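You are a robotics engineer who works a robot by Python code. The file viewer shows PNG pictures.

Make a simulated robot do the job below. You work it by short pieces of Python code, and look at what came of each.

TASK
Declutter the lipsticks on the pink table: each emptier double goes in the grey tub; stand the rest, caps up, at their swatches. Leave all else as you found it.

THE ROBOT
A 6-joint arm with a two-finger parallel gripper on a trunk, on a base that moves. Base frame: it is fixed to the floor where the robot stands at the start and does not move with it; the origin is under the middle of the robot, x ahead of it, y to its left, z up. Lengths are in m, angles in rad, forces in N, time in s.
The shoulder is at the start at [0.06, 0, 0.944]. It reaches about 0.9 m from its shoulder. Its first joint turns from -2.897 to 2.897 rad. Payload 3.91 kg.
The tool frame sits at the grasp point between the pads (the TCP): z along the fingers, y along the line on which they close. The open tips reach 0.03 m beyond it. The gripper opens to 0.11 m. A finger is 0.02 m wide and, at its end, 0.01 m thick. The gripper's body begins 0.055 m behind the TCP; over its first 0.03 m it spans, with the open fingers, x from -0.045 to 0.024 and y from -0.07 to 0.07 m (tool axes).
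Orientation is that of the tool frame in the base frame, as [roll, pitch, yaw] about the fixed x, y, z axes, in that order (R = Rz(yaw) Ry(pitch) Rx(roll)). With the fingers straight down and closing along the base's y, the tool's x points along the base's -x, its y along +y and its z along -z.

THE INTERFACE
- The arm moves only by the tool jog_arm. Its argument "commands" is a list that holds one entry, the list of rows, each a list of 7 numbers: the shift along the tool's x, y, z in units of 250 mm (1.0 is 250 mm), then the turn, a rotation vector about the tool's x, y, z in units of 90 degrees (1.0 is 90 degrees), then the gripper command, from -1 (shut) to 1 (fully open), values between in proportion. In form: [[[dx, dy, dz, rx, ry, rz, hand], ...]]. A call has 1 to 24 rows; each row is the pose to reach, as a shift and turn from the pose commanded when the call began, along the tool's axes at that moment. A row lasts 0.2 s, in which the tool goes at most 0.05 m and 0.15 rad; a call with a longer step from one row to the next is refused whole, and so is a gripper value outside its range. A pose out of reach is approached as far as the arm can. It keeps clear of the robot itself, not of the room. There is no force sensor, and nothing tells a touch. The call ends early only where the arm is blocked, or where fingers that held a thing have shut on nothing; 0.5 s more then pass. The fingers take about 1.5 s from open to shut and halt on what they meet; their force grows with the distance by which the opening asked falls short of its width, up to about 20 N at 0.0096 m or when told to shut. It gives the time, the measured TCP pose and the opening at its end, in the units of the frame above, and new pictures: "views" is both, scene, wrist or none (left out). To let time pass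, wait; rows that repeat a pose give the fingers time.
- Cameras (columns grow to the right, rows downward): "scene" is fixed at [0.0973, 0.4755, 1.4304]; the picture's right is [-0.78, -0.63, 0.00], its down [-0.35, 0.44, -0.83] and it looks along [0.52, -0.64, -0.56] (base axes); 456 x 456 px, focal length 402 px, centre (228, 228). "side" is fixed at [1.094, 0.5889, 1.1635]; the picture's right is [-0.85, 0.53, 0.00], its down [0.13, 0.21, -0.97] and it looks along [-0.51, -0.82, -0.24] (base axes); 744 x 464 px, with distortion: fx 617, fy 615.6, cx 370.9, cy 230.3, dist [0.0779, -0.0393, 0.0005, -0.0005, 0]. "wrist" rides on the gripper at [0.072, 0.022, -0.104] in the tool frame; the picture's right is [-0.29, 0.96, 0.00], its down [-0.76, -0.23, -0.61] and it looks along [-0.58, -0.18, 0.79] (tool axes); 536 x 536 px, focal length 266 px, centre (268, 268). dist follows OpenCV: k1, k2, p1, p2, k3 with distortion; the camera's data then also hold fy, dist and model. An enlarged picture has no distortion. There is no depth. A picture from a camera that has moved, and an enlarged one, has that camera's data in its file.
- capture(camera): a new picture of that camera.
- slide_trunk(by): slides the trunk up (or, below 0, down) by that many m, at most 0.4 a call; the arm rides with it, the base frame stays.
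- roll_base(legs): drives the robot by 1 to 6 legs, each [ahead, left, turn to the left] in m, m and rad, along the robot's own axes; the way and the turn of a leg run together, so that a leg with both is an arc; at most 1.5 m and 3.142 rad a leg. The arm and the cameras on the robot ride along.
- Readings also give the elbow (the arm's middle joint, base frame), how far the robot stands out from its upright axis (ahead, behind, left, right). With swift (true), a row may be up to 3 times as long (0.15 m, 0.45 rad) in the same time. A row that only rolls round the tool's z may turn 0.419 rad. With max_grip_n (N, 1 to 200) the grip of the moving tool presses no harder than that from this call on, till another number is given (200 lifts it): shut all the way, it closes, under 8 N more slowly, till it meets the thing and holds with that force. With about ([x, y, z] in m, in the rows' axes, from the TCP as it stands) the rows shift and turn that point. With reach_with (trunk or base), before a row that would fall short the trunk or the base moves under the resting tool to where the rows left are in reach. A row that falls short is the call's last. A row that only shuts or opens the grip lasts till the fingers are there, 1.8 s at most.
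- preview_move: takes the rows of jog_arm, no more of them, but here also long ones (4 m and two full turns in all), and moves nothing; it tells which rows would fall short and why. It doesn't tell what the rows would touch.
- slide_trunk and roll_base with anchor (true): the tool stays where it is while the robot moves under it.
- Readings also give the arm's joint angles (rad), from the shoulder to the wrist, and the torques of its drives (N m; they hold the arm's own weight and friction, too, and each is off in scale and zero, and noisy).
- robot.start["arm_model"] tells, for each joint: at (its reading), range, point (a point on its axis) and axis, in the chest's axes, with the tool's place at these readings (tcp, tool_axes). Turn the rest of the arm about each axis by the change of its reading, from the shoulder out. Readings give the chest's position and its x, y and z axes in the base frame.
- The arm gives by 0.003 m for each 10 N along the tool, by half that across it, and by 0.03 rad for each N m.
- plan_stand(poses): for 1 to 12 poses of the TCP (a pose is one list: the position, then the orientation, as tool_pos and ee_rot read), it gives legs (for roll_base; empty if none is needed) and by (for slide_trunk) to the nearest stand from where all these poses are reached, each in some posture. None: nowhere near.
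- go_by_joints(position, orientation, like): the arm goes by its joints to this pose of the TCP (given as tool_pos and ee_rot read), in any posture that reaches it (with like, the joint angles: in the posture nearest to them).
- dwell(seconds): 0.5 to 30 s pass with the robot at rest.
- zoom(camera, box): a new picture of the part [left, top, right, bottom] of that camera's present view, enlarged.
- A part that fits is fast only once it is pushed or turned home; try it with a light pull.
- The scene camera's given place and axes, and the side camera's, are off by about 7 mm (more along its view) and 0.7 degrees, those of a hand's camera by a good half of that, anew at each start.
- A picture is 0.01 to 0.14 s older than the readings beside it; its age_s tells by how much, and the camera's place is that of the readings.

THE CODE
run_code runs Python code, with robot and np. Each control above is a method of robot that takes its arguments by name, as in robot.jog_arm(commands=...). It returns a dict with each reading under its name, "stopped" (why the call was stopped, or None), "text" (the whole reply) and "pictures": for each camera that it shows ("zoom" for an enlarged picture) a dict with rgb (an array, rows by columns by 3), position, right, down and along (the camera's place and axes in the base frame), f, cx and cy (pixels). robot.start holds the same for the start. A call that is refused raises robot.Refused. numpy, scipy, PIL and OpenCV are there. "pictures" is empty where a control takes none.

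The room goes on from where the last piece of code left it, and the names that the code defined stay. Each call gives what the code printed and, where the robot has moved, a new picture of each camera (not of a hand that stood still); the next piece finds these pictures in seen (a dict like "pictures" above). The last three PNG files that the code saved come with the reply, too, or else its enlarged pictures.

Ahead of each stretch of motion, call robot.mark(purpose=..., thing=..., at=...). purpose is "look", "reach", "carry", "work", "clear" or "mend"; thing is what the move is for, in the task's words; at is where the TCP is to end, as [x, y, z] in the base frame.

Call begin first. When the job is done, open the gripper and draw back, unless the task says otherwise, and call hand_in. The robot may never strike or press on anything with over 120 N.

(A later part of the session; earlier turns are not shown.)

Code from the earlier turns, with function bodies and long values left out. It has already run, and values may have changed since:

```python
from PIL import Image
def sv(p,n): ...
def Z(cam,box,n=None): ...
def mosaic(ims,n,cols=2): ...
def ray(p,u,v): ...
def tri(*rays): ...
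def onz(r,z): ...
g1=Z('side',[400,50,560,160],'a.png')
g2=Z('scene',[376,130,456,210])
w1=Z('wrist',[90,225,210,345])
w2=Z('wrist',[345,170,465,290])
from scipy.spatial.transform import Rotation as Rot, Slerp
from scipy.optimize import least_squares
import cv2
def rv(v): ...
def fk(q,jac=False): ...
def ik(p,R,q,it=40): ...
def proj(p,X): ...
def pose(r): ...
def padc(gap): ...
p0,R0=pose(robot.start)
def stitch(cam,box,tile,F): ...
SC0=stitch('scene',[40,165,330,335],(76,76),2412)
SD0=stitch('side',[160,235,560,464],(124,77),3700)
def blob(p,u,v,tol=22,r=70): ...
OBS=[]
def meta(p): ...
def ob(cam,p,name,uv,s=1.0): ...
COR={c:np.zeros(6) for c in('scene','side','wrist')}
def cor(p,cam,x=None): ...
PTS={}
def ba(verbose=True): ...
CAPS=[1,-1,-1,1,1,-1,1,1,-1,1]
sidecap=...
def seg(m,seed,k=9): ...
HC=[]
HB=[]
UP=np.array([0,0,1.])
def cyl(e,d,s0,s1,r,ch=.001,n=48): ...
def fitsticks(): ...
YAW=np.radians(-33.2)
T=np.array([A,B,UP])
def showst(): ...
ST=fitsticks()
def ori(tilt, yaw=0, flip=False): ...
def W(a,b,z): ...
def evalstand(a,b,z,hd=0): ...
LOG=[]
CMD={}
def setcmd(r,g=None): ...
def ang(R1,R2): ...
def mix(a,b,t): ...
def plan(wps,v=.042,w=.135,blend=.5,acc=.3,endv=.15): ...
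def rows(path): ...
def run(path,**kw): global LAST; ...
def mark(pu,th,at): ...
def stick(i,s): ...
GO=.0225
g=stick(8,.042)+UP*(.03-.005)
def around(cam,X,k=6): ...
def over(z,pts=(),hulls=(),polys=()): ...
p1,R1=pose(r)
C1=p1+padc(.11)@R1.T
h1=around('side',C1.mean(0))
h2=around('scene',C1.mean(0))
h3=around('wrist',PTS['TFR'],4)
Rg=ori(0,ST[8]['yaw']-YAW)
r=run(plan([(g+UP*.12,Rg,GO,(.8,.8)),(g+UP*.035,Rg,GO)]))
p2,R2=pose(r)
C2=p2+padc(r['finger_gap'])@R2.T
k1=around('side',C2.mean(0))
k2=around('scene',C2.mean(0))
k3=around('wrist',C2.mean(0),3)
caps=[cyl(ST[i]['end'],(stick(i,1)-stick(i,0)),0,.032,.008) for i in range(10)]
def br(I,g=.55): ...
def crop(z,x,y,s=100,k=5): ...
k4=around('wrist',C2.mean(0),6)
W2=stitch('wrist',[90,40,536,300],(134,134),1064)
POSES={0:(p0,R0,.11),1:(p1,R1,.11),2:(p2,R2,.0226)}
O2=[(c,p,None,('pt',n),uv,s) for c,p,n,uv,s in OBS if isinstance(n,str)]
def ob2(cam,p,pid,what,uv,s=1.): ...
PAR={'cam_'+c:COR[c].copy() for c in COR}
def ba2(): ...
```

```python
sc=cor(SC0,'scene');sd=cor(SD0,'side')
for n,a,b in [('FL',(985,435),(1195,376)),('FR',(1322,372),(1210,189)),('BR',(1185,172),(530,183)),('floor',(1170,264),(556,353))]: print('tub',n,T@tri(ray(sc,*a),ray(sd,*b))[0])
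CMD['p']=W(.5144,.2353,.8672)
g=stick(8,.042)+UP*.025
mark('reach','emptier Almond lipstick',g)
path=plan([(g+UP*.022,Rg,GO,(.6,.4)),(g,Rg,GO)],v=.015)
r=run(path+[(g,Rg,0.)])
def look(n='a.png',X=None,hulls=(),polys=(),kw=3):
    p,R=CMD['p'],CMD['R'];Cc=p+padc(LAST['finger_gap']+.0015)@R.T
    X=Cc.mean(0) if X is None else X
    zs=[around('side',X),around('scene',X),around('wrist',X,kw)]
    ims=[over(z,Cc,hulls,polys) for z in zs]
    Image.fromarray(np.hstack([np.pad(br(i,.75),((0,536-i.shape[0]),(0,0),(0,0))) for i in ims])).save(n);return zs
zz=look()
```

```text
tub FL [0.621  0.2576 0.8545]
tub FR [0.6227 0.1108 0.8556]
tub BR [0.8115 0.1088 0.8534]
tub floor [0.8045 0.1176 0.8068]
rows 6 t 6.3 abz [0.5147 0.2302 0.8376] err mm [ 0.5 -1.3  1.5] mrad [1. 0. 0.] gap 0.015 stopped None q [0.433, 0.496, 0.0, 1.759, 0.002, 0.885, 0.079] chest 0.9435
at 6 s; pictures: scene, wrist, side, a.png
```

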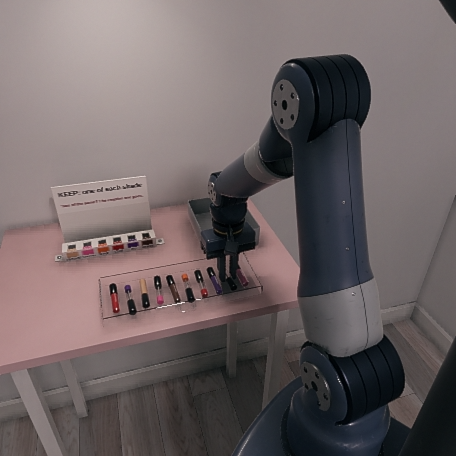

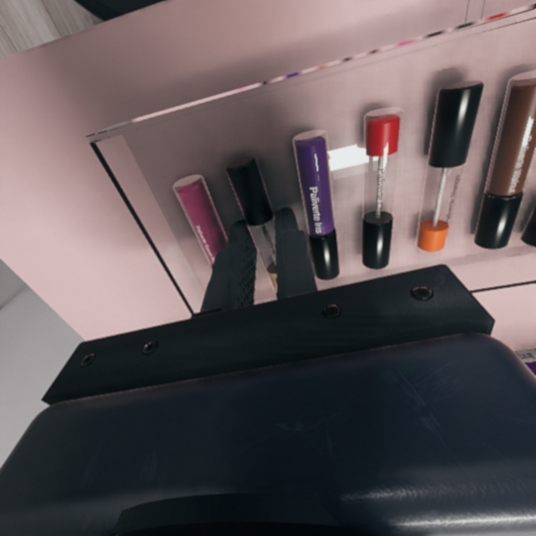

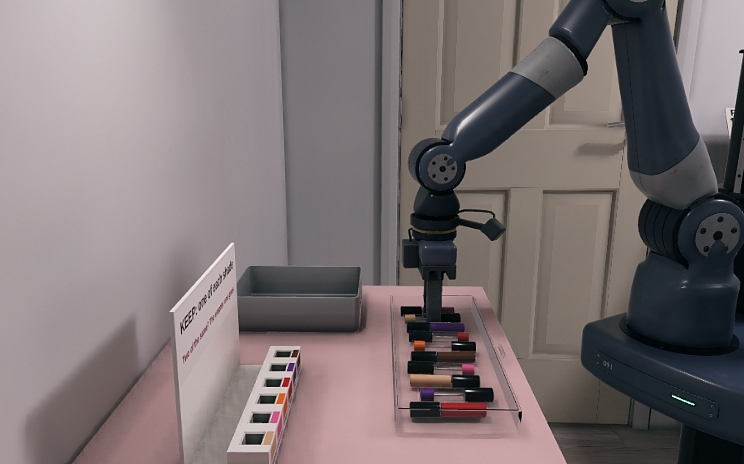

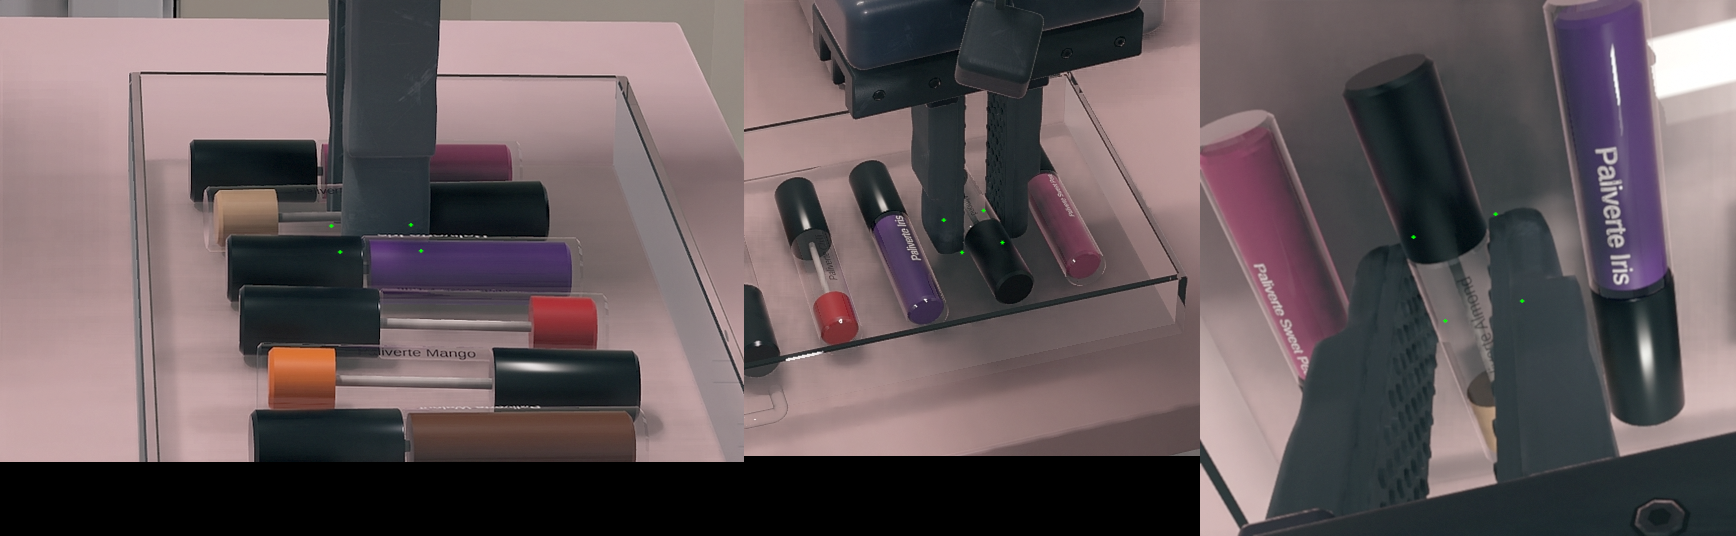

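```python
CMD['p']=CMD['p']+W(0,-.0008,.0018)
RV=ori(0)
def totub(name,a,b,dz=.002):
    p=CMD['p'].copy();d=W(a,b,p[2]+dz)
    mark('carry',name,d)
    hi=.925
    r=run(plan([(np.r_[p[:2],hi],CMD['R'],0,(.6,.45)),(np.r_[d[:2],hi],RV,0,(.3,.55)),(d,RV,0)],v=.036,endv=.1))
    return r
r=totub('emptier Almond lipstick',.748,.15)
zz=look()
```

```text
rows 14 t 10.2 abz [0.747  0.1509 0.8399] err mm [-1.   0.9 -0. ] mrad [2. 4. 4.] gap 0.015 stopped None q [0.618, 1.037, 0.0, 0.773, 0.002, 1.333, -0.042] chest 0.9441
at 10 s; pictures: scene, wrist, side, a.png
```

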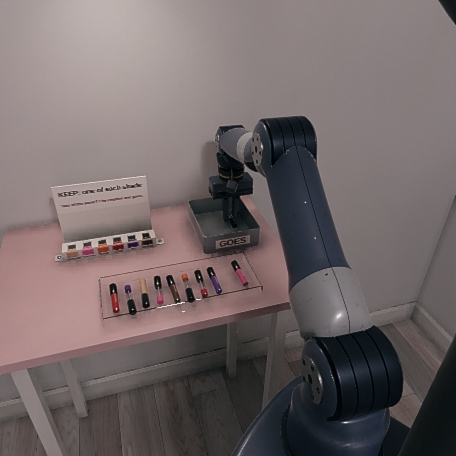

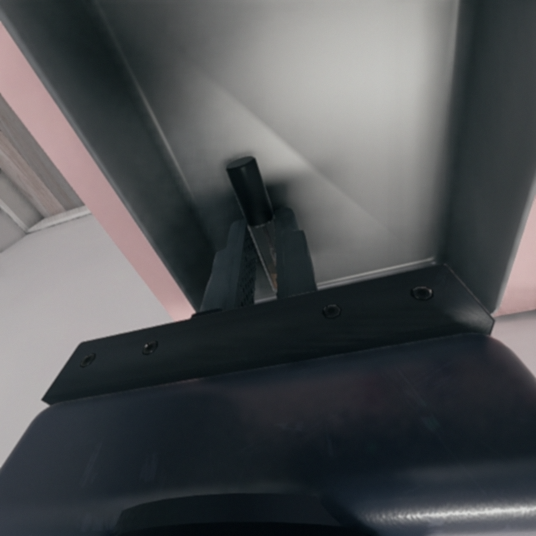

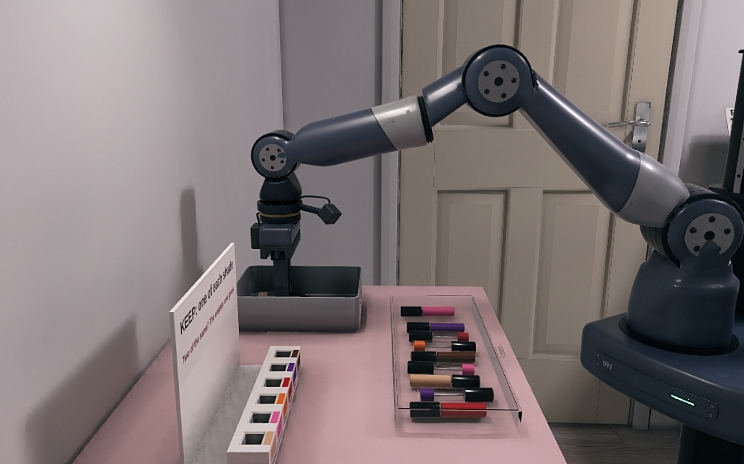

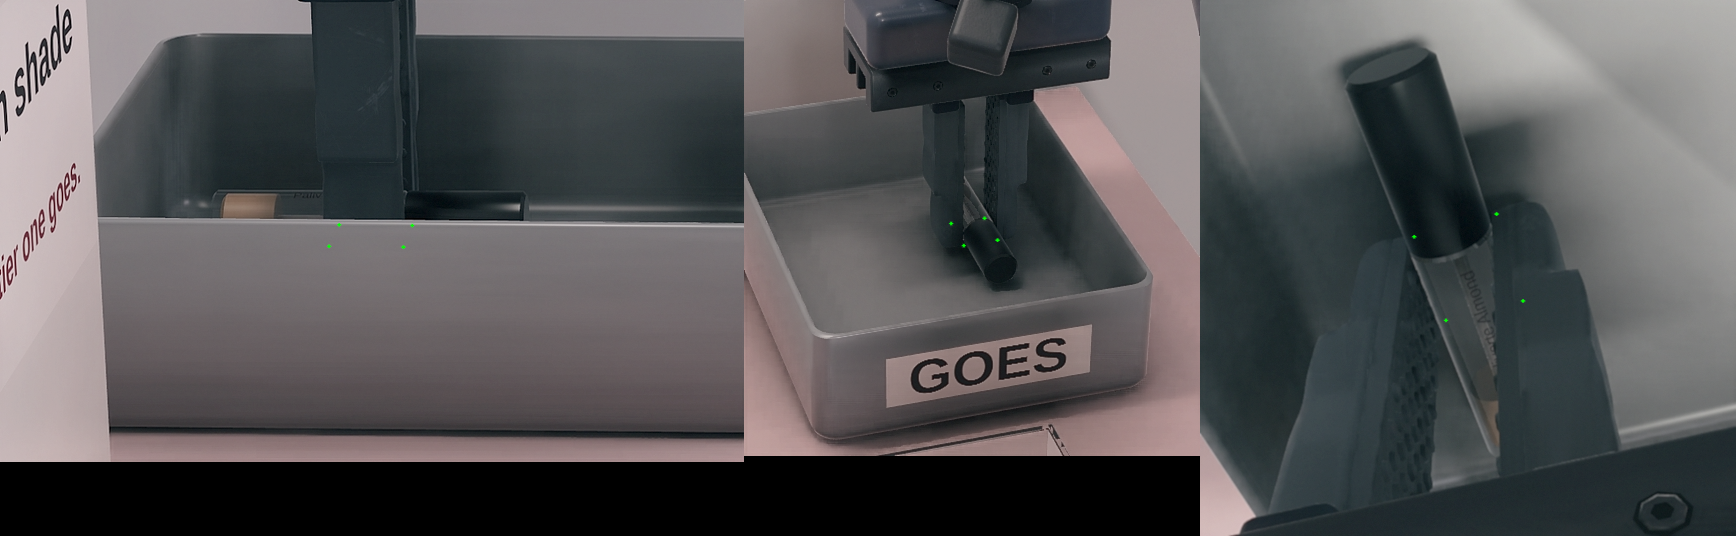

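```python
wm=robot.start['pictures']['wrist']
WC=dict(position=R0.T@(wm['position']-p0),right=R0.T@wm['right'],down=R0.T@wm['down'],along=R0.T@wm['along'])
def atpose(z,p,R):
    o=dict(z);o['position']=p+R@WC['position']
    for k in('right','down','along'):o[k]=R@WC[k]
    return o
INTRAY=set(range(10))-{8}
def stickh(i):
    e=ST[i]['end'];d=stick(i,1)-e
    return [cyl(e,d,0,.0317,.008),cyl(e,d,.0317,.0838,.008)]
def look(n='a.png',X=None,hulls=(),polys=(),kw=3):
    p,R=CMD['p'],CMD['R'];Cc=p+padc(LAST['finger_gap']+.0015)@R.T
    X=Cc.mean(0) if X is None else X
    zs=[around('side',X),around('scene',X),atpose(around('wrist',X,kw),p,R)]
    hs=[h for i in INTRAY for h in stickh(i) if ((h-zs[2]['position'])@zs[2]['along']).min()>.03]
    ims=[over(z,Cc,list(hulls)+(hs if z['cam']=='wrist' else []),polys) for z in zs]
    Image.fromarray(np.hstack([np.pad(br(i,.75),((0,536-i.shape[0]),(0,0),(0,0))) for i in ims])).save(n);return zs
def release(name,g=GO):
    mark('clear',name,CMD['p']);return run([(CMD['p'],CMD['R'],g)])
def tub_to(i,name,h):
    g=stick(i,.042)+UP*.025;Rg=ori(0,ST[i]['yaw']-YAW);p=CMD['p']
    mark('reach',name,g)
    run(plan([(np.r_[p[:2],.925],RV,GO,(.55,.3)),(np.r_[g[:2],.92],Rg,GO,(.5,.75)),(g+UP*h,Rg,GO)],v=.04,endv=.08))
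    return g,Rg
release('emptier Almond lipstick')
g,Rg=tub_to(1,'emptier Iris lipstick',.024)
zz=look()
W3=stitch('wrist',[0,60,446,330],(134,134),1064)
Image.fromarray(br(W3['rgb'],.7)).save('b.png')
```

```text
rows 1 t 11.1 abz [0.7469 0.1514 0.8399] err mm [-1.1  1.4 -0. ] mrad [ 1.  4. -4.] gap 0.0229 stopped None q [0.616, 1.037, 0.0, 0.771, 0.002, 1.335, -0.033] chest 0.9441
rows 16 t 15.2 abz [0.5027 0.4539 0.8606] err mm [-1.2  1.8  0.5] mrad [ 1.  2. -5.] gap 0.0229 stopped None q [-0.065, 0.621, 0.0, 1.463, 0.002, 1.058, 0.607] chest 0.9433
at 15 s; pictures: scene, wrist, side, a.png, b.png
```

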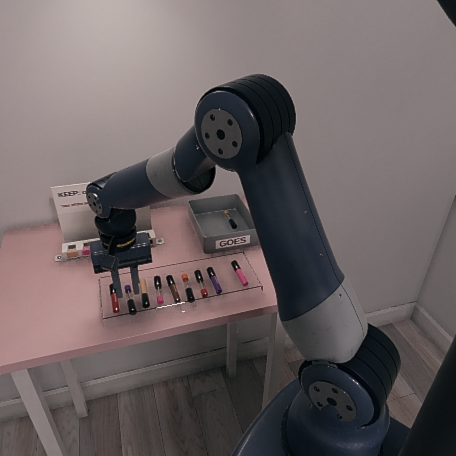

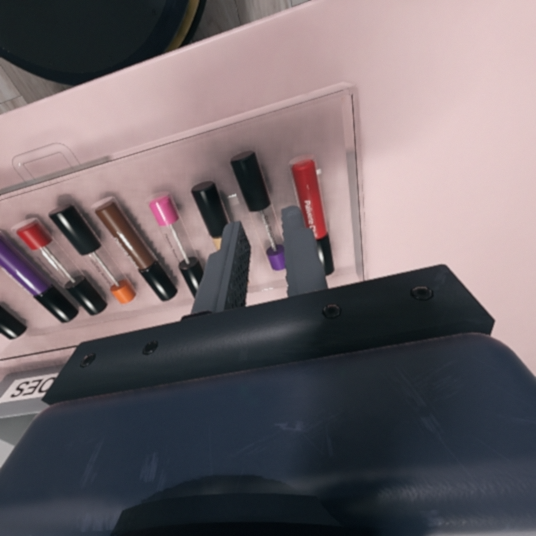

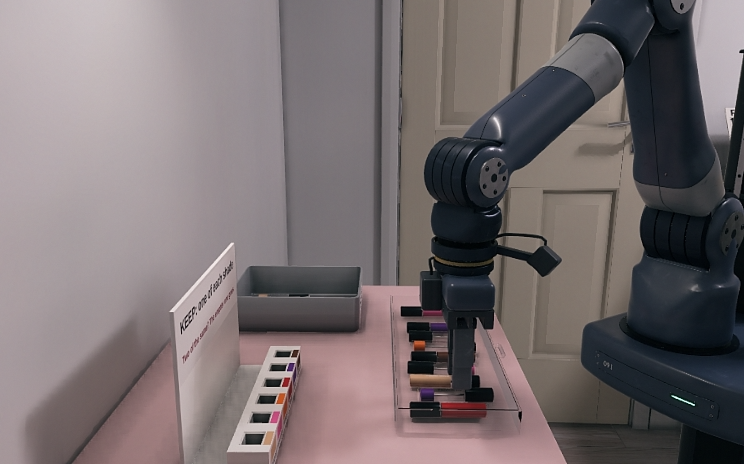

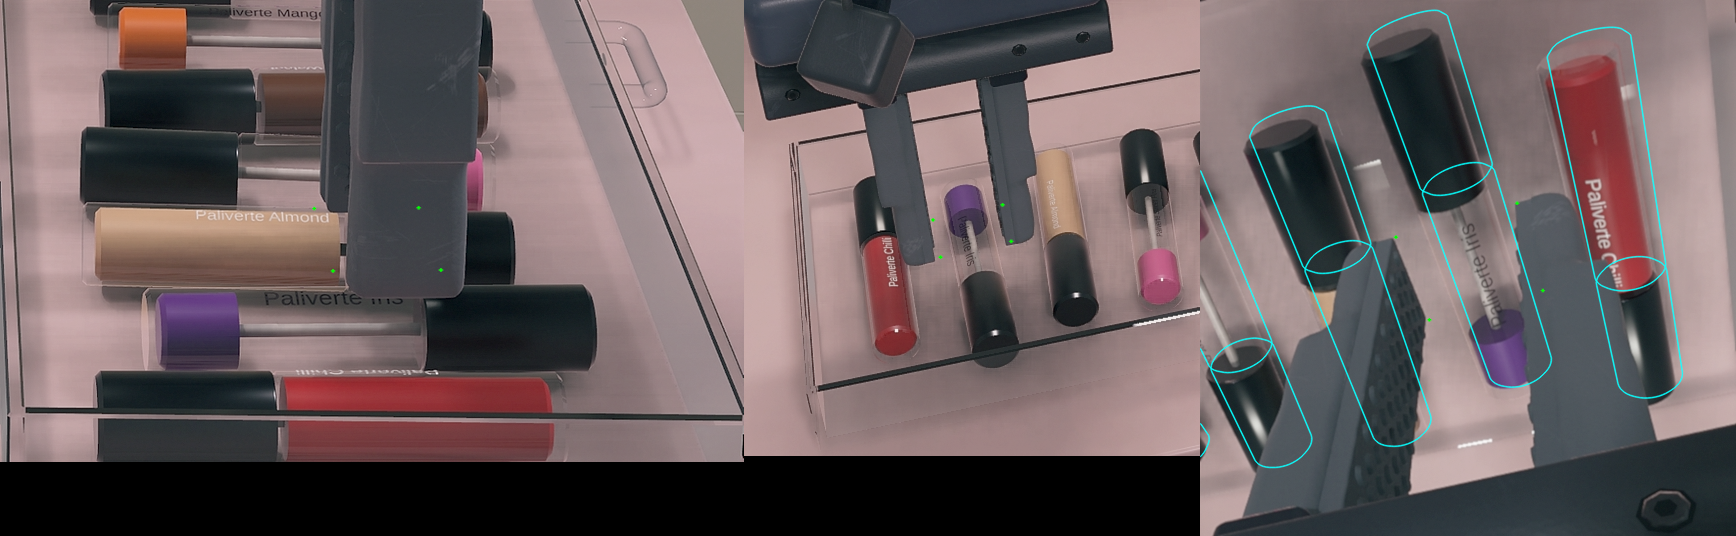

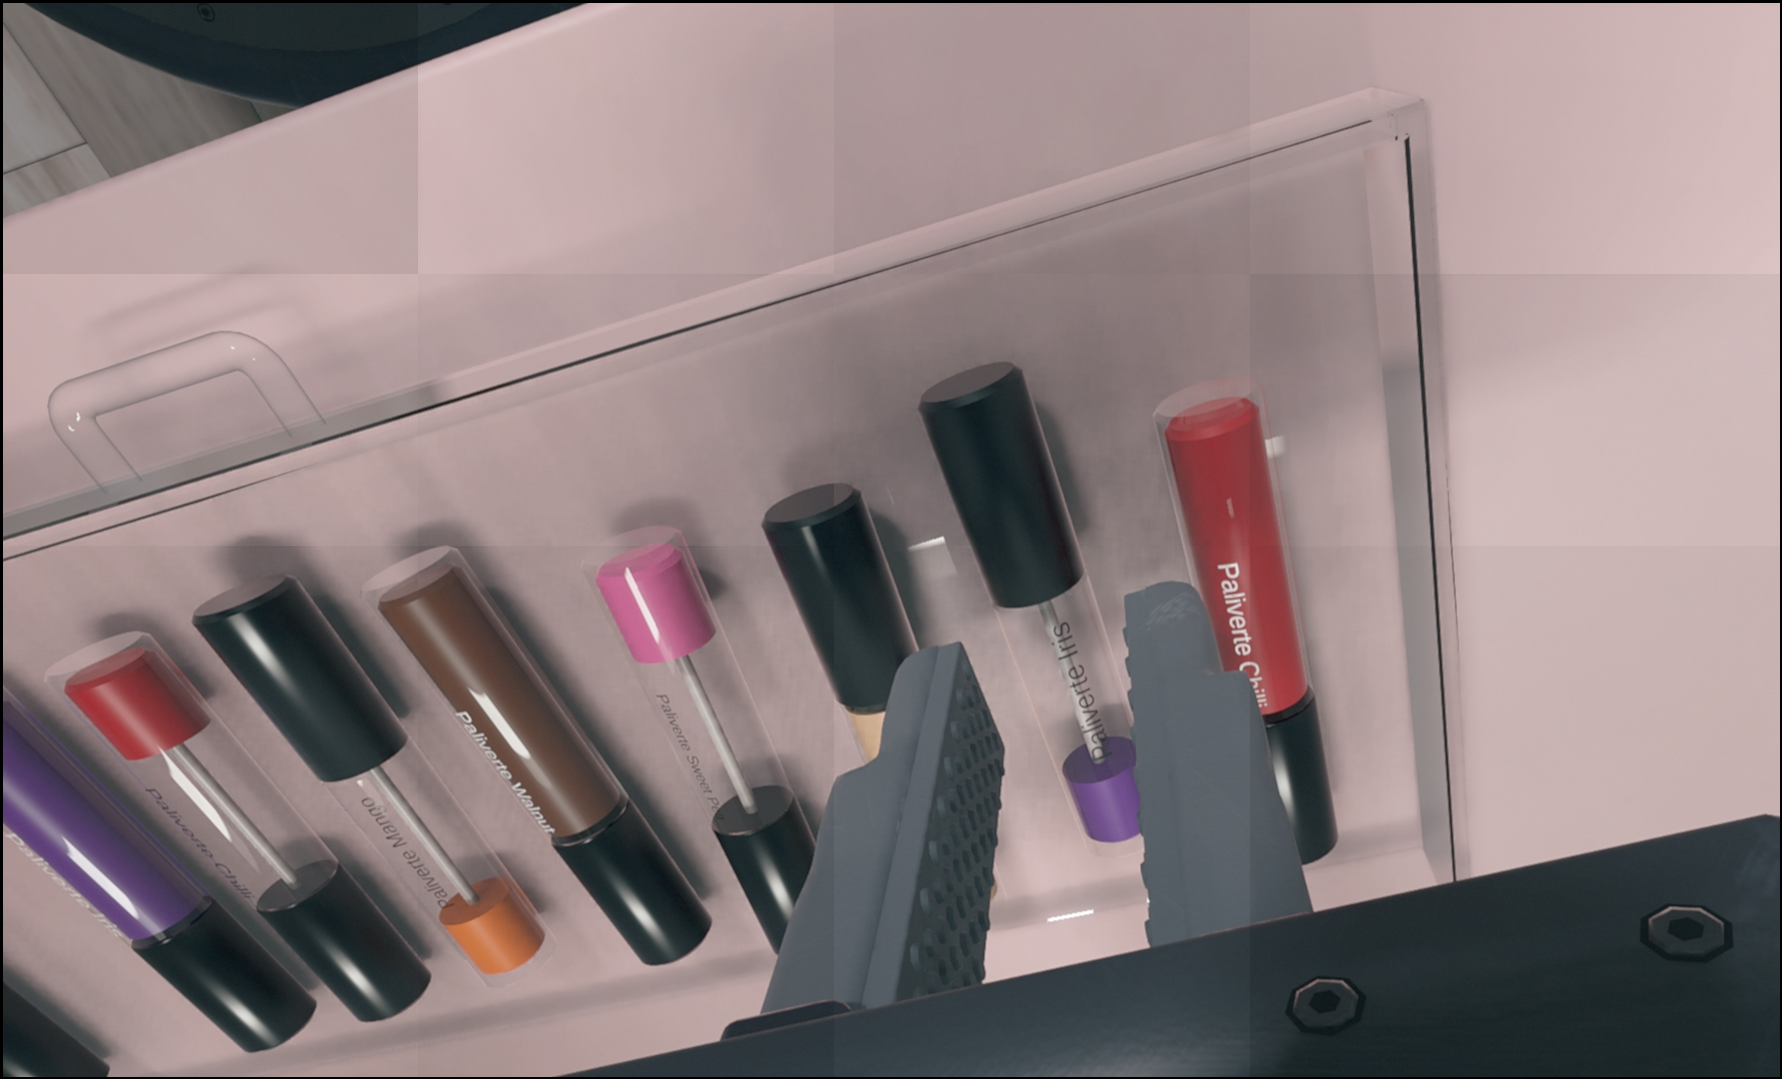

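```python
p3,R3=pose(LAST);POSES[3]=(p3,R3,.0229)
for i,s,uv in [(1,0,(969,383)),(2,0,(811,503)),(5,0,(243,598)),(6,2,(98,653)),(4,2,(411,569)),(3,1,(753,810)),(6,1,(297,886))]: ob2('wrist',W3,3,('stick',i,s),uv,1.5)
for k,uv in {0:(960,641),1:(1005,750),2:(1123,595)}.items(): ob2('wrist',W3,3,('pad',k),uv,2)
for k,uv in {0:(265,246),2:(191,262)}.items(): ob2('scene',zz[1],3,('pad',k),uv,1.5)
ba2();showst()
for n in('st0','st5','tBL','tFR','TFR'):print(n,T@PTS[n])
print('tcp true',T@(p3+PAR['pose3'][:3]),'cmd',T@CMD['p'])
for c_,rr_ in LOG: print('fk',T@(fk(np.array(rr_['joint angles']))[0]+[.1436,.0733,.944]),'read',T@rr_['tool_pos'],'cmd',T@c_['p'])
mosaic([crop(zz[1],180,190),crop(zz[0],300,150,200,2.5)],'a.png')
```

```text
cam_scene [-0.0015 -0.0004  0.0254  0.007  -0.0004 -0.0149] [0.0021 0.0021 0.0017 0.0023 0.0021 0.001 ]
cam_side [ 0.0024 -0.0022  0.0043 -0.0022  0.0039 -0.0031] [0.0018 0.001  0.0021 0.0008 0.0016 0.0018]
cam_wrist [ 0.0026  0.0017 -0.0058  0.002  -0.0017 -0.0008] [0.0004 0.0005 0.0004 0.003  0.0021 0.0014]
pt_st0 [0.8925 0.0952 0.83  ] [0.0011 0.001  0.0008]
fing [0.0098 0.0008] [0.0001 0.0001]
dim [0.8116 0.008  0.0316 0.0068 0.0812 0.0835] [0.0007 0.0001 0.0002 0.0001 0.0003 0.0003]
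s0 [ 0.7311  0.0996 -0.5605] [0.0009 0.0008 0.0054]
s8 [ 0.5205 -0.0677 -0.5133] [0.0006 0.0006 0.0059]
pose0 [ 0.0001 -0.0004  0.0007 -0.     -0.      0.    ] [0.0007 0.0008 0.0007 0.001  0.001  0.001 ]
pose1 [ 0.0001  0.0002 -0.0011 -0.     -0.0004 -0.0001] [0.0006 0.0006 0.0006 0.001  0.001  0.001 ]
pose2 [ 0.      0.      0.0009 -0.      0.0004 -0.0007] [0.0006 0.0006 0.0006 0.001  0.001  0.001 ]
pose3 [-0.0003  0.0003 -0.0005  0.0003  0.      0.0004] [0.0007 0.0008 0.0007 0.001  0.001  0.001 ]
cost 91.61148380119155 232
res 50 wrist 2 ('pad', 0) [-3.6682 -0.6848]
res 51 wrist 2 ('pad', 1) [-3.5634  0.4892]
res 52 wrist 2 ('pad', 2) [-5.9483  0.2865]
res 74 wrist 3 ('pad', 0) [ 9.2876 -0.0015]
res 75 wrist 3 ('pad', 1) [ 7.6488 -0.7338]
res 76 wrist 3 ('pad', 2) [8.3112 0.8207]
res 77 scene 3 ('pad', 0) [-4.2375  1.2671]
Chilli         cap end [0.5573 0.4837 0.8116] foot [0.4693 0.482  0.8116] 1.1
Iris low       cap end [0.4626 0.4496 0.8116] foot [0.5505 0.4533 0.8116] 2.4
Almond         cap end [0.4733 0.421  0.8116] foot [0.5613 0.4187 0.8116] -1.5
Sweet Pea low  cap end [0.5559 0.3856 0.8116] foot [0.4682 0.3916 0.8116] -3.9
Walnut         cap end [0.5506 0.3588 0.8116] foot [0.4627 0.3549 0.8116] 2.5
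Mango          cap end [0.464  0.3264 0.8116] foot [0.552  0.3241 0.8116] -1.4
Chilli low     cap end [0.5502 0.2926 0.8116] foot [0.4623 0.2955 0.8116] -1.9
Iris           cap end [0.5522 0.2628 0.8116] foot [0.4642 0.2624 0.8116] 0.3
Almond low     cap end [0.4726 0.2284 0.8116] foot [0.5604 0.2342 0.8116] 3.8
Sweet Pea      cap end [0.5593 0.2006 0.8116] foot [0.4713 0.1988 0.8116] 1.2
st0 [0.6947 0.5683 0.83  ]
st5 [0.695  0.3884 0.83  ]
tBL [0.5746 0.5107 0.8273]
tFR [0.4449 0.1716 0.8275]
TFR [0.4107 0.0492 0.7998]
tcp true [0.5023 0.4539 0.8601] cmd [0.5039 0.4521 0.8601]
fk [0.5146 0.2347 0.8682] read [0.5145 0.2349 0.8664] cmd [0.5144 0.2341 0.8697]
fk [0.5143 0.2299 0.8381] read [0.5147 0.2302 0.8376] cmd [0.5142 0.2314 0.8361]
fk [0.7466 0.1495 0.8416] read [0.747  0.1509 0.8399] cmd [0.748  0.15   0.8399]
fk [0.7469 0.1507 0.8422] read [0.7469 0.1514 0.8399] cmd [0.748  0.15   0.8399]
fk [0.5017 0.4526 0.8616] read [0.5027 0.4539 0.8606] cmd [0.5039 0.4521 0.8601]
at 15 s; pictures: a.png
```

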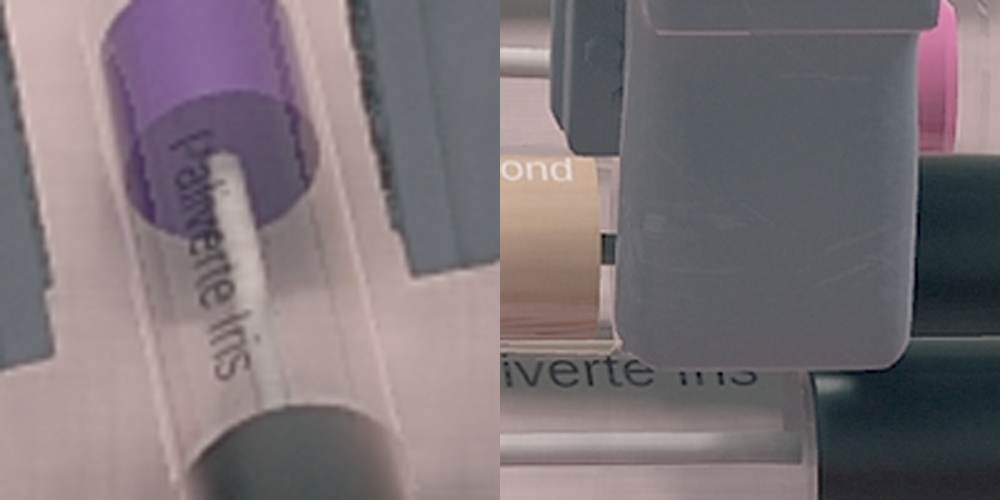

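```python
WB=np.array([WC[k] for k in('right','down','along')]).T
def posefrom(z):
    R=np.array([z[k] for k in('right','down','along')]).T@np.linalg.inv(WB);R=Rot.from_matrix(R).as_matrix()
    return z['position']-R@WC['position'],R
for n,z,pid in(('w1',w1,0),('h3',h3,1),('k3',k3,2),('k4',k4,2),('W2',W2,2),('W3',W3,3),('now',robot.capture(camera='wrist')['pictures']['wrist'],3)):
    p,R=posefrom(z);print(n,T@(p-POSES[pid][0]),T@Rot.from_matrix(R@POSES[pid][1].T).as_rotvec())
print(robot.capture(camera='wrist')['text'])
O2=[(c,atpose(p,*POSES[pid][:2]) if c=='wrist' else p,pid,w,uv,s) for c,p,pid,w,uv,s in O2]
O2[77]=O2[77][:4]+(np.array([262.4,246]),1.)
ba2();showst()
for n in('st0','st5','tBL','tFR','TFR'):print(n,T@PTS[n])
print('tcp true',T@(p3+PAR['pose3'][:3]),'cmd',T@CMD['p'])
```

```text
w1 [0. 0. 0.] [0. 0. 0.]
h3 [-0.0005  0.0006 -0.0008] [-0.0014 -0.0014  0.001 ]
k3 [ 0.0005  0.0007 -0.0003] [-0.0012  0.0002 -0.0003]
k4 [ 0.0005  0.0007 -0.0003] [-0.0012  0.0002 -0.0003]
W2 [ 0.0005  0.0007 -0.0003] [-0.0012  0.0002 -0.0003]
W3 [-0.0006 -0.0006  0.001 ] [-0.0018  0.0014 -0.0003]
now [-0.0006 -0.0006  0.001 ] [-0.0018  0.0014 -0.0003]
taken
cam_scene [-0.0019 -0.0003  0.0246  0.007  -0.0002 -0.0145] [0.0021 0.0021 0.0016 0.0023 0.0021 0.001 ]
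cam_side [ 0.0014 -0.0018  0.0029 -0.0021  0.0044 -0.0027] [0.0018 0.001  0.002  0.0008 0.0016 0.0017]
cam_wrist [ 0.0035  0.0018 -0.0058  0.0017 -0.0054 -0.0016] [0.0003 0.0005 0.0003 0.0028 0.002  0.0014]
pt_st0 [0.8935 0.0952 0.8295] [0.0011 0.0009 0.0007]
fing [0.0098 0.0009] [0.0001 0.0001]
dim [0.8111 0.008  0.0317 0.0068 0.0814 0.0837] [0.0006 0.0001 0.0002 0.0001 0.0003 0.0003]
s0 [ 0.7319  0.0996 -0.5608] [0.0009 0.0008 0.0054]
s8 [ 0.5207 -0.0677 -0.5129] [0.0006 0.0006 0.0059]
pose0 [-0.0001 -0.0005  0.0005 -0.     -0.     -0.    ] [0.0007 0.0008 0.0006 0.001  0.001  0.001 ]
pose1 [ 0.0001 -0.     -0.0013  0.     -0.0003 -0.0001] [0.0006 0.0006 0.0006 0.0009 0.001  0.001 ]
pose2 [ 0.0007  0.0002  0.0005  0.0001  0.0002 -0.0008] [0.0006 0.0006 0.0006 0.001  0.001  0.001 ]
pose3 [-0.0008  0.0004  0.0002  0.0002  0.0001  0.0005] [0.0007 0.0007 0.0006 0.001  0.001  0.001 ]
cost 56.59979187949803 232
Chilli         cap end [0.5579 0.4841 0.8111] foot [0.4699 0.4825 0.8111] 1.1
Iris low       cap end [0.463  0.4502 0.8111] foot [0.5509 0.4537 0.8111] 2.3
Almond         cap end [0.4737 0.4215 0.8111] foot [0.5617 0.419  0.8111] -1.6
Sweet Pea low  cap end [0.5565 0.3859 0.8111] foot [0.4687 0.3919 0.8111] -3.9
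Walnut         cap end [0.5512 0.3591 0.8111] foot [0.4632 0.3553 0.8111] 2.4
Mango          cap end [0.4643 0.3267 0.8111] foot [0.5523 0.3244 0.8111] -1.5
Chilli low     cap end [0.5507 0.2927 0.8111] foot [0.4627 0.2957 0.8111] -1.9
Iris           cap end [0.5527 0.2629 0.8111] foot [0.4647 0.2625 0.8111] 0.3
Almond low     cap end [0.4728 0.2284 0.8111] foot [0.5606 0.2343 0.8111] 3.8
Sweet Pea      cap end [0.5597 0.2007 0.8111] foot [0.4717 0.1987 0.8111] 1.3
st0 [0.6955 0.5689 0.8295]
st5 [0.6957 0.3886 0.8294]
tBL [0.5752 0.5112 0.8268]
tFR [0.445  0.1714 0.8269]
TFR [0.4109 0.049  0.7992]
tcp true [0.5019 0.4537 0.8608] cmd [0.5039 0.4521 0.8601]
at 15 s; pictures: none, as the robot has not moved
```

```python
def best():
    p,R=pose(LAST);q,Q=posefrom(robot.capture(camera='wrist')['pictures']['wrist'])
    m=mix((p,R,0),(q,Q,0),.5);return m[0],m[1]
def sync(k=.6):
    p,R=best();print('  off cmd mm',(T@(p-CMD['p'])*1e3).round(1));CMD['p']=CMD['p']+k*(p-CMD['p'])
def grab(i,name):
    g=stick(i,.042)+UP*.025;Rg=ori(0,ST[i]['yaw']-YAW);h=CMD['p'][2]-g[2]
    mark('reach',name,g)
    r=run(plan([(g+UP*h*.7,Rg,GO,(.6,.4)),(g,Rg,GO)],v=.015)+[(g,Rg,0.)])
    assert .012<r['finger_gap']<.018
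    INTRAY.discard(i);sync(.3)
sync(.7)
grab(1,'emptier Iris lipstick');zz=look('b.png')
totub('emptier Iris lipstick',.748,.198,.001);sync(.3)
zz=look()
```

```text
off cmd mm [-1.5  1.5  1. ]
rows 6 t 16.8 abz [0.5064 0.4516 0.8363] err mm [ 1.4 -0.2  0.2] mrad [-1.  2. -3.] gap 0.0145 stopped None q [-0.058, 0.667, 0.0, 1.473, 0.0, 1.004, 0.6] chest 0.9433
  off cmd mm [ 2.2 -0.4 -0. ]
rows 17 t 20.9 abz [0.7475 0.1949 0.8365] err mm [-0.5 -3.1 -0.6] mrad [5. 3. 1.] gap 0.0144 stopped None q [0.543, 1.042, 0.0, 0.775, 0.003, 1.326, 0.033] chest 0.9434
  off cmd mm [-0.2 -2.3 -0.8]
at 21 s; pictures: scene, wrist, side, b.png, a.png
```

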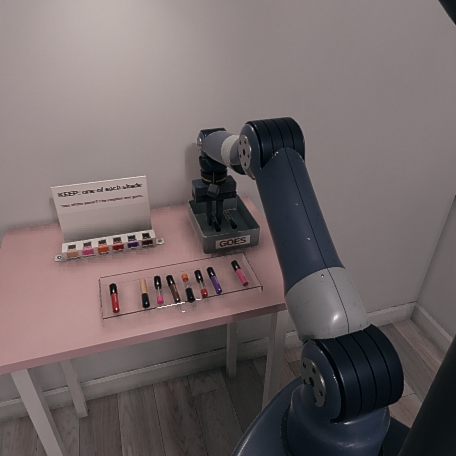

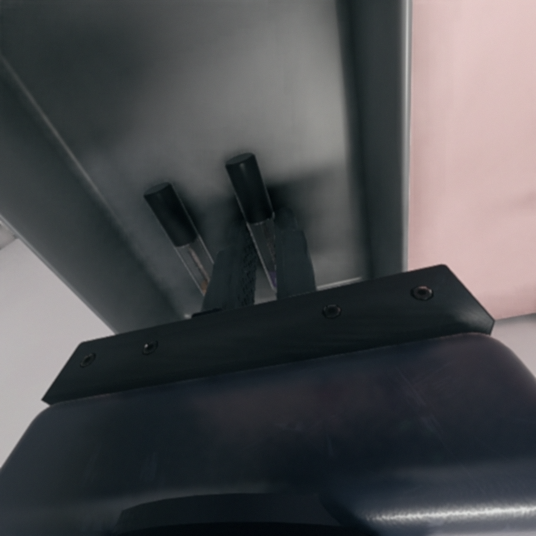

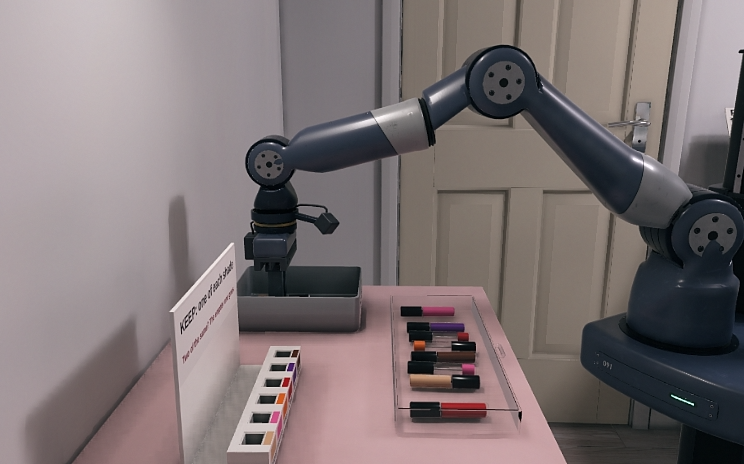

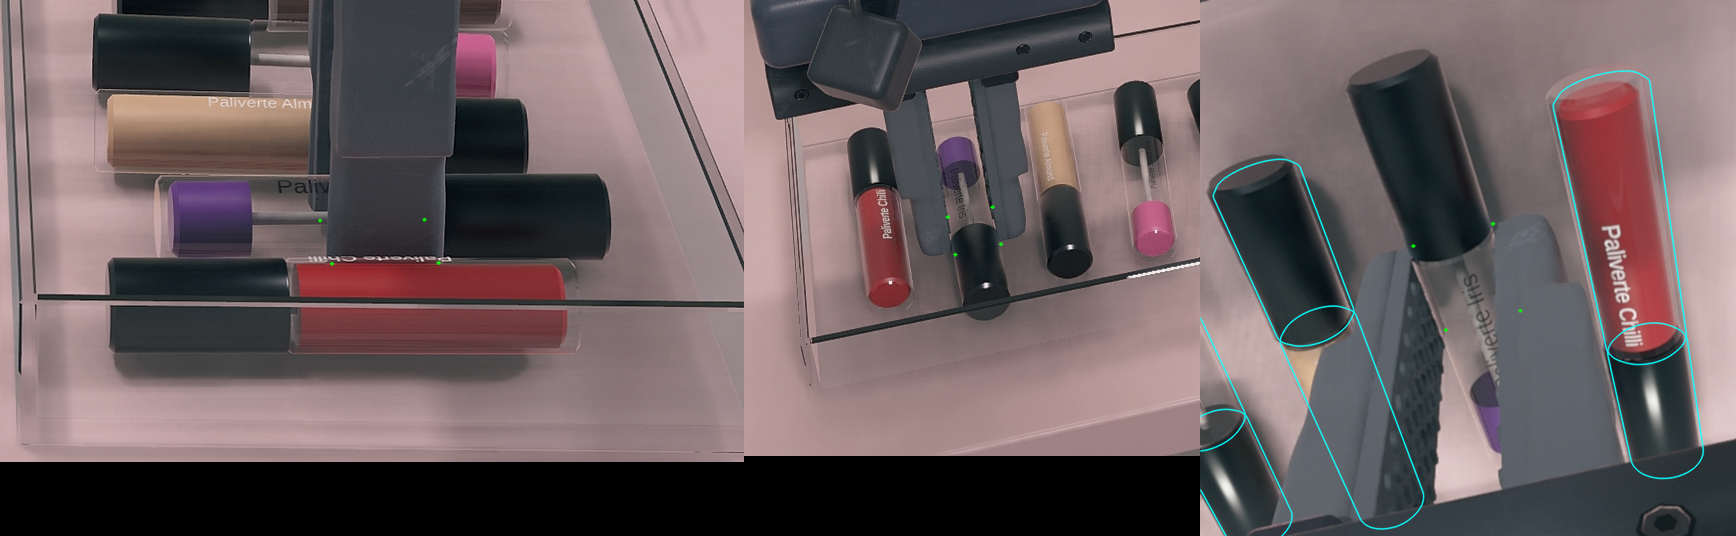

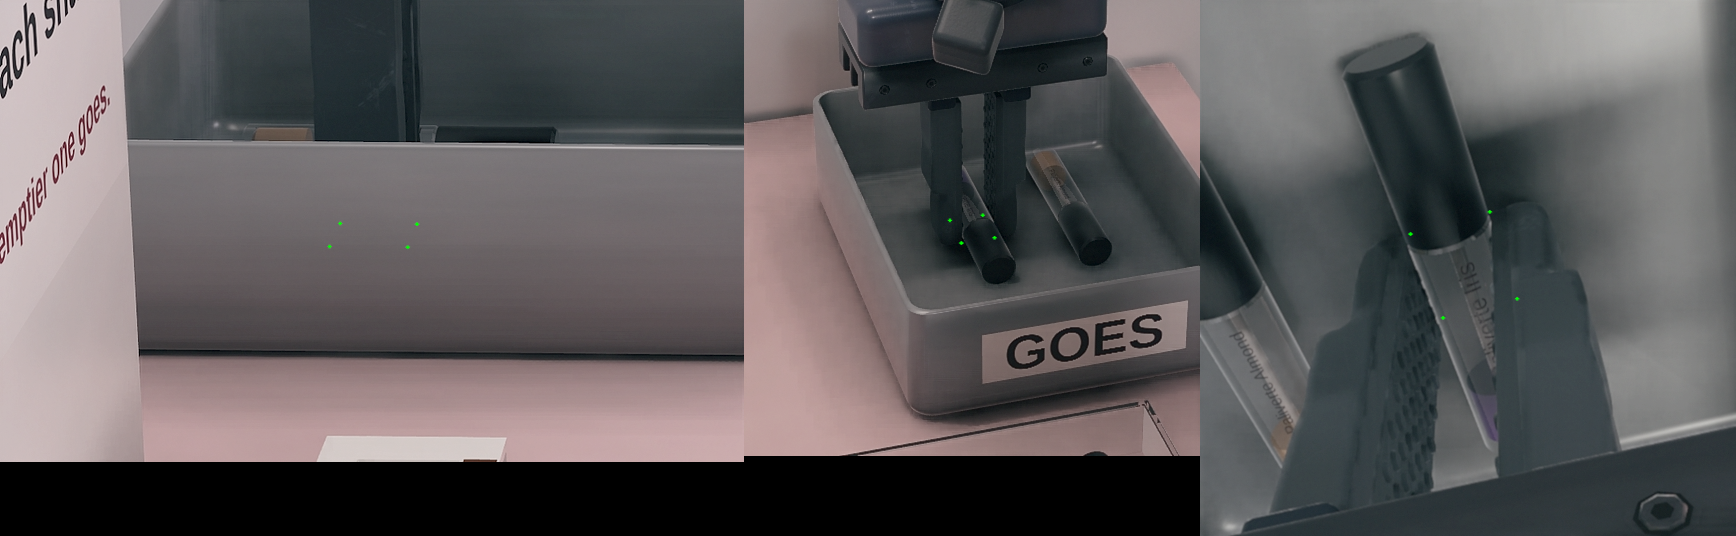

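```python
release('emptier Iris lipstick')
tub_to(3,'emptier Sweet Pea lipstick',.024);sync(.4)
grab(3,'emptier Sweet Pea lipstick');zz=look('b.png')
zt=around('scene',W(.72,.18,.81));sv(zt,'a.png')
```

```text
rows 1 t 21.5 abz [0.7476 0.1963 0.8359] err mm [-0.3 -1.  -0.9] mrad [3. 4. 1.] gap 0.0227 stopped None q [0.541, 1.044, 0.0, 0.775, 0.002, 1.326, 0.035] chest 0.9433
rows 14 t 24.8 abz [0.514  0.3908 0.8586] err mm [-0.6  2.  -1.5] mrad [-2. -2. -1.] gap 0.0227 stopped None q [0.065, 0.569, 0.0, 1.555, -0.002, 1.016, 0.585] chest 0.9437
  off cmd mm [ 0.2  2.4 -1.3]
rows 6 t 27.4 abz [0.5148 0.3886 0.8359] err mm [ 0.2 -0.1 -0.2] mrad [-3. -2. -1.] gap 0.0141 stopped None q [0.072, 0.609, 0.0, 1.576, -0.002, 0.955, 0.578] chest 0.9437
  off cmd mm [ 1.7 -0.6  0.1]
at 27 s; pictures: scene, wrist, side, b.png, a.png
```

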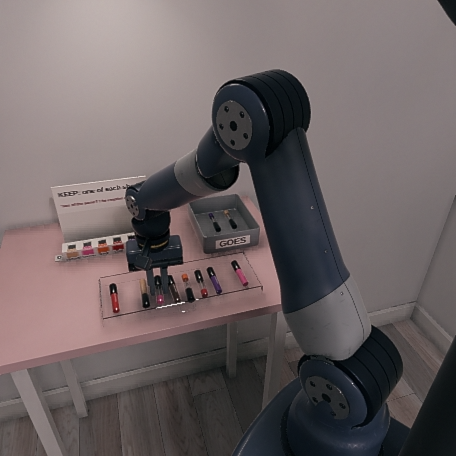

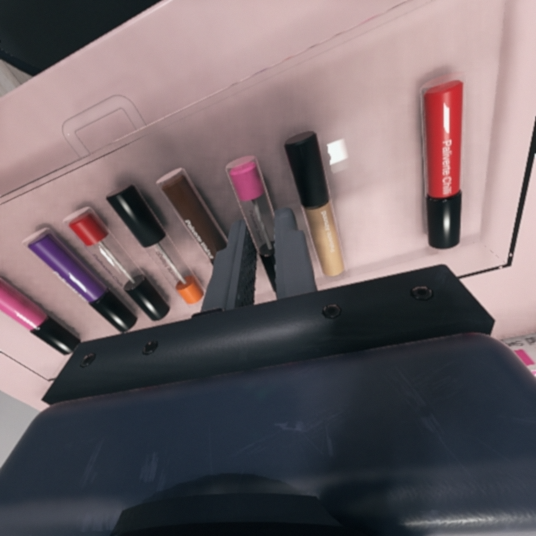

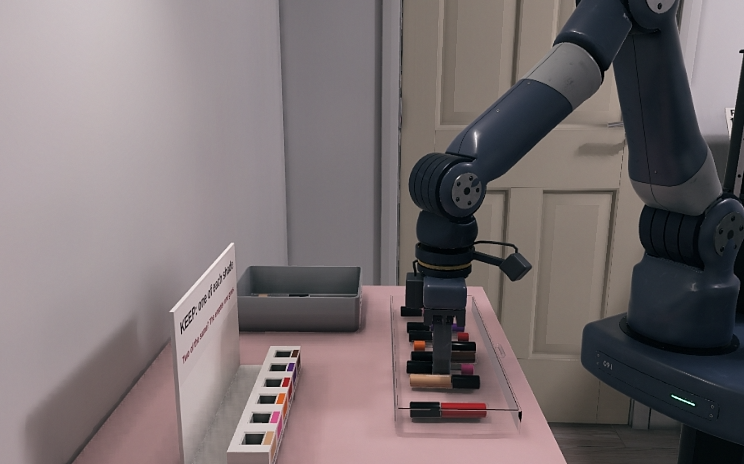

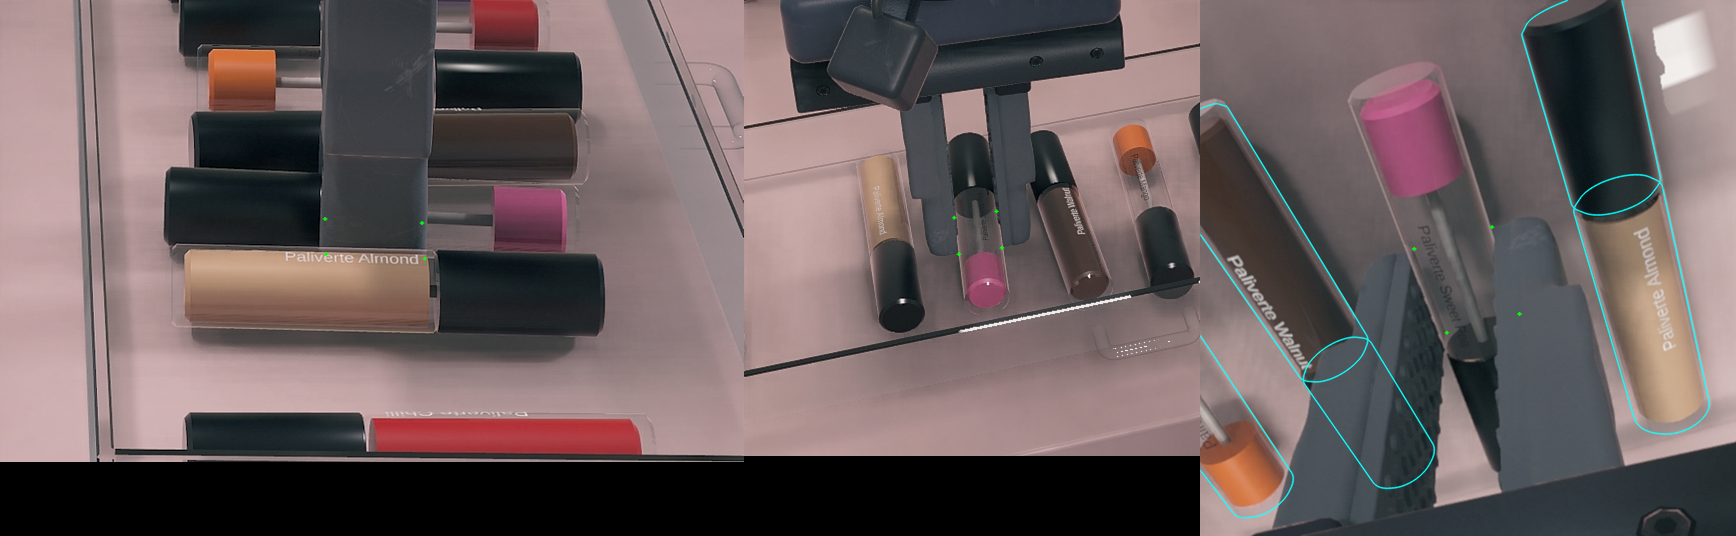

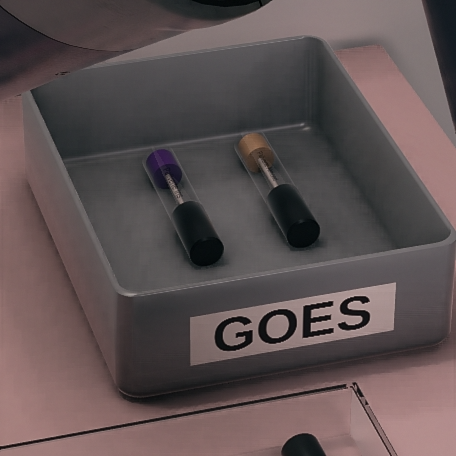

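```python
totub('emptier Sweet Pea lipstick',.677,.175,.001)
release('emptier Sweet Pea lipstick')
tub_to(6,'emptier Chilli lipstick',.024);sync(.4)
grab(6,'emptier Chilli lipstick');zz=look('b.png')
zt=around('scene',W(.72,.18,.81));sv(zt,'a.png')
```

```text
rows 14 t 30.9 abz [0.6761 0.1742 0.8373] err mm [-0.9 -0.8  0.2] mrad [ 2. -3.  1.] gap 0.0141 stopped None q [0.578, 0.84, 0.0, 1.154, 0.002, 1.145, 0.0] chest 0.9444
rows 1 t 31.5 abz [0.6762 0.174  0.8368] err mm [-0.8 -1.  -0.3] mrad [ 2. -1.  1.] gap 0.0227 stopped None q [0.578, 0.841, 0.0, 1.154, 0.002, 1.145, 0.0] chest 0.9444
rows 11 t 34.1 abz [0.5066 0.2926 0.8604] err mm [-2.1 -1.6  0.3] mrad [-4. -2. -1.] gap 0.0227 stopped None q [0.269, 0.464, 0.0, 1.714, -0.003, 0.963, 0.347] chest 0.9444
  off cmd mm [-1.5 -1.   0.7]
rows 6 t 35.9 abz [0.5096 0.2921 0.8366] err mm [ 0.9 -2.   0.5] mrad [-4. -2. -1.] gap 0.015 stopped None q [0.272, 0.517, 0.0, 1.726, -0.003, 0.897, 0.346] chest 0.9444
  off cmd mm [ 1.2 -1.5  0.1]
at 36 s; pictures: scene, wrist, side, b.png, a.png
```

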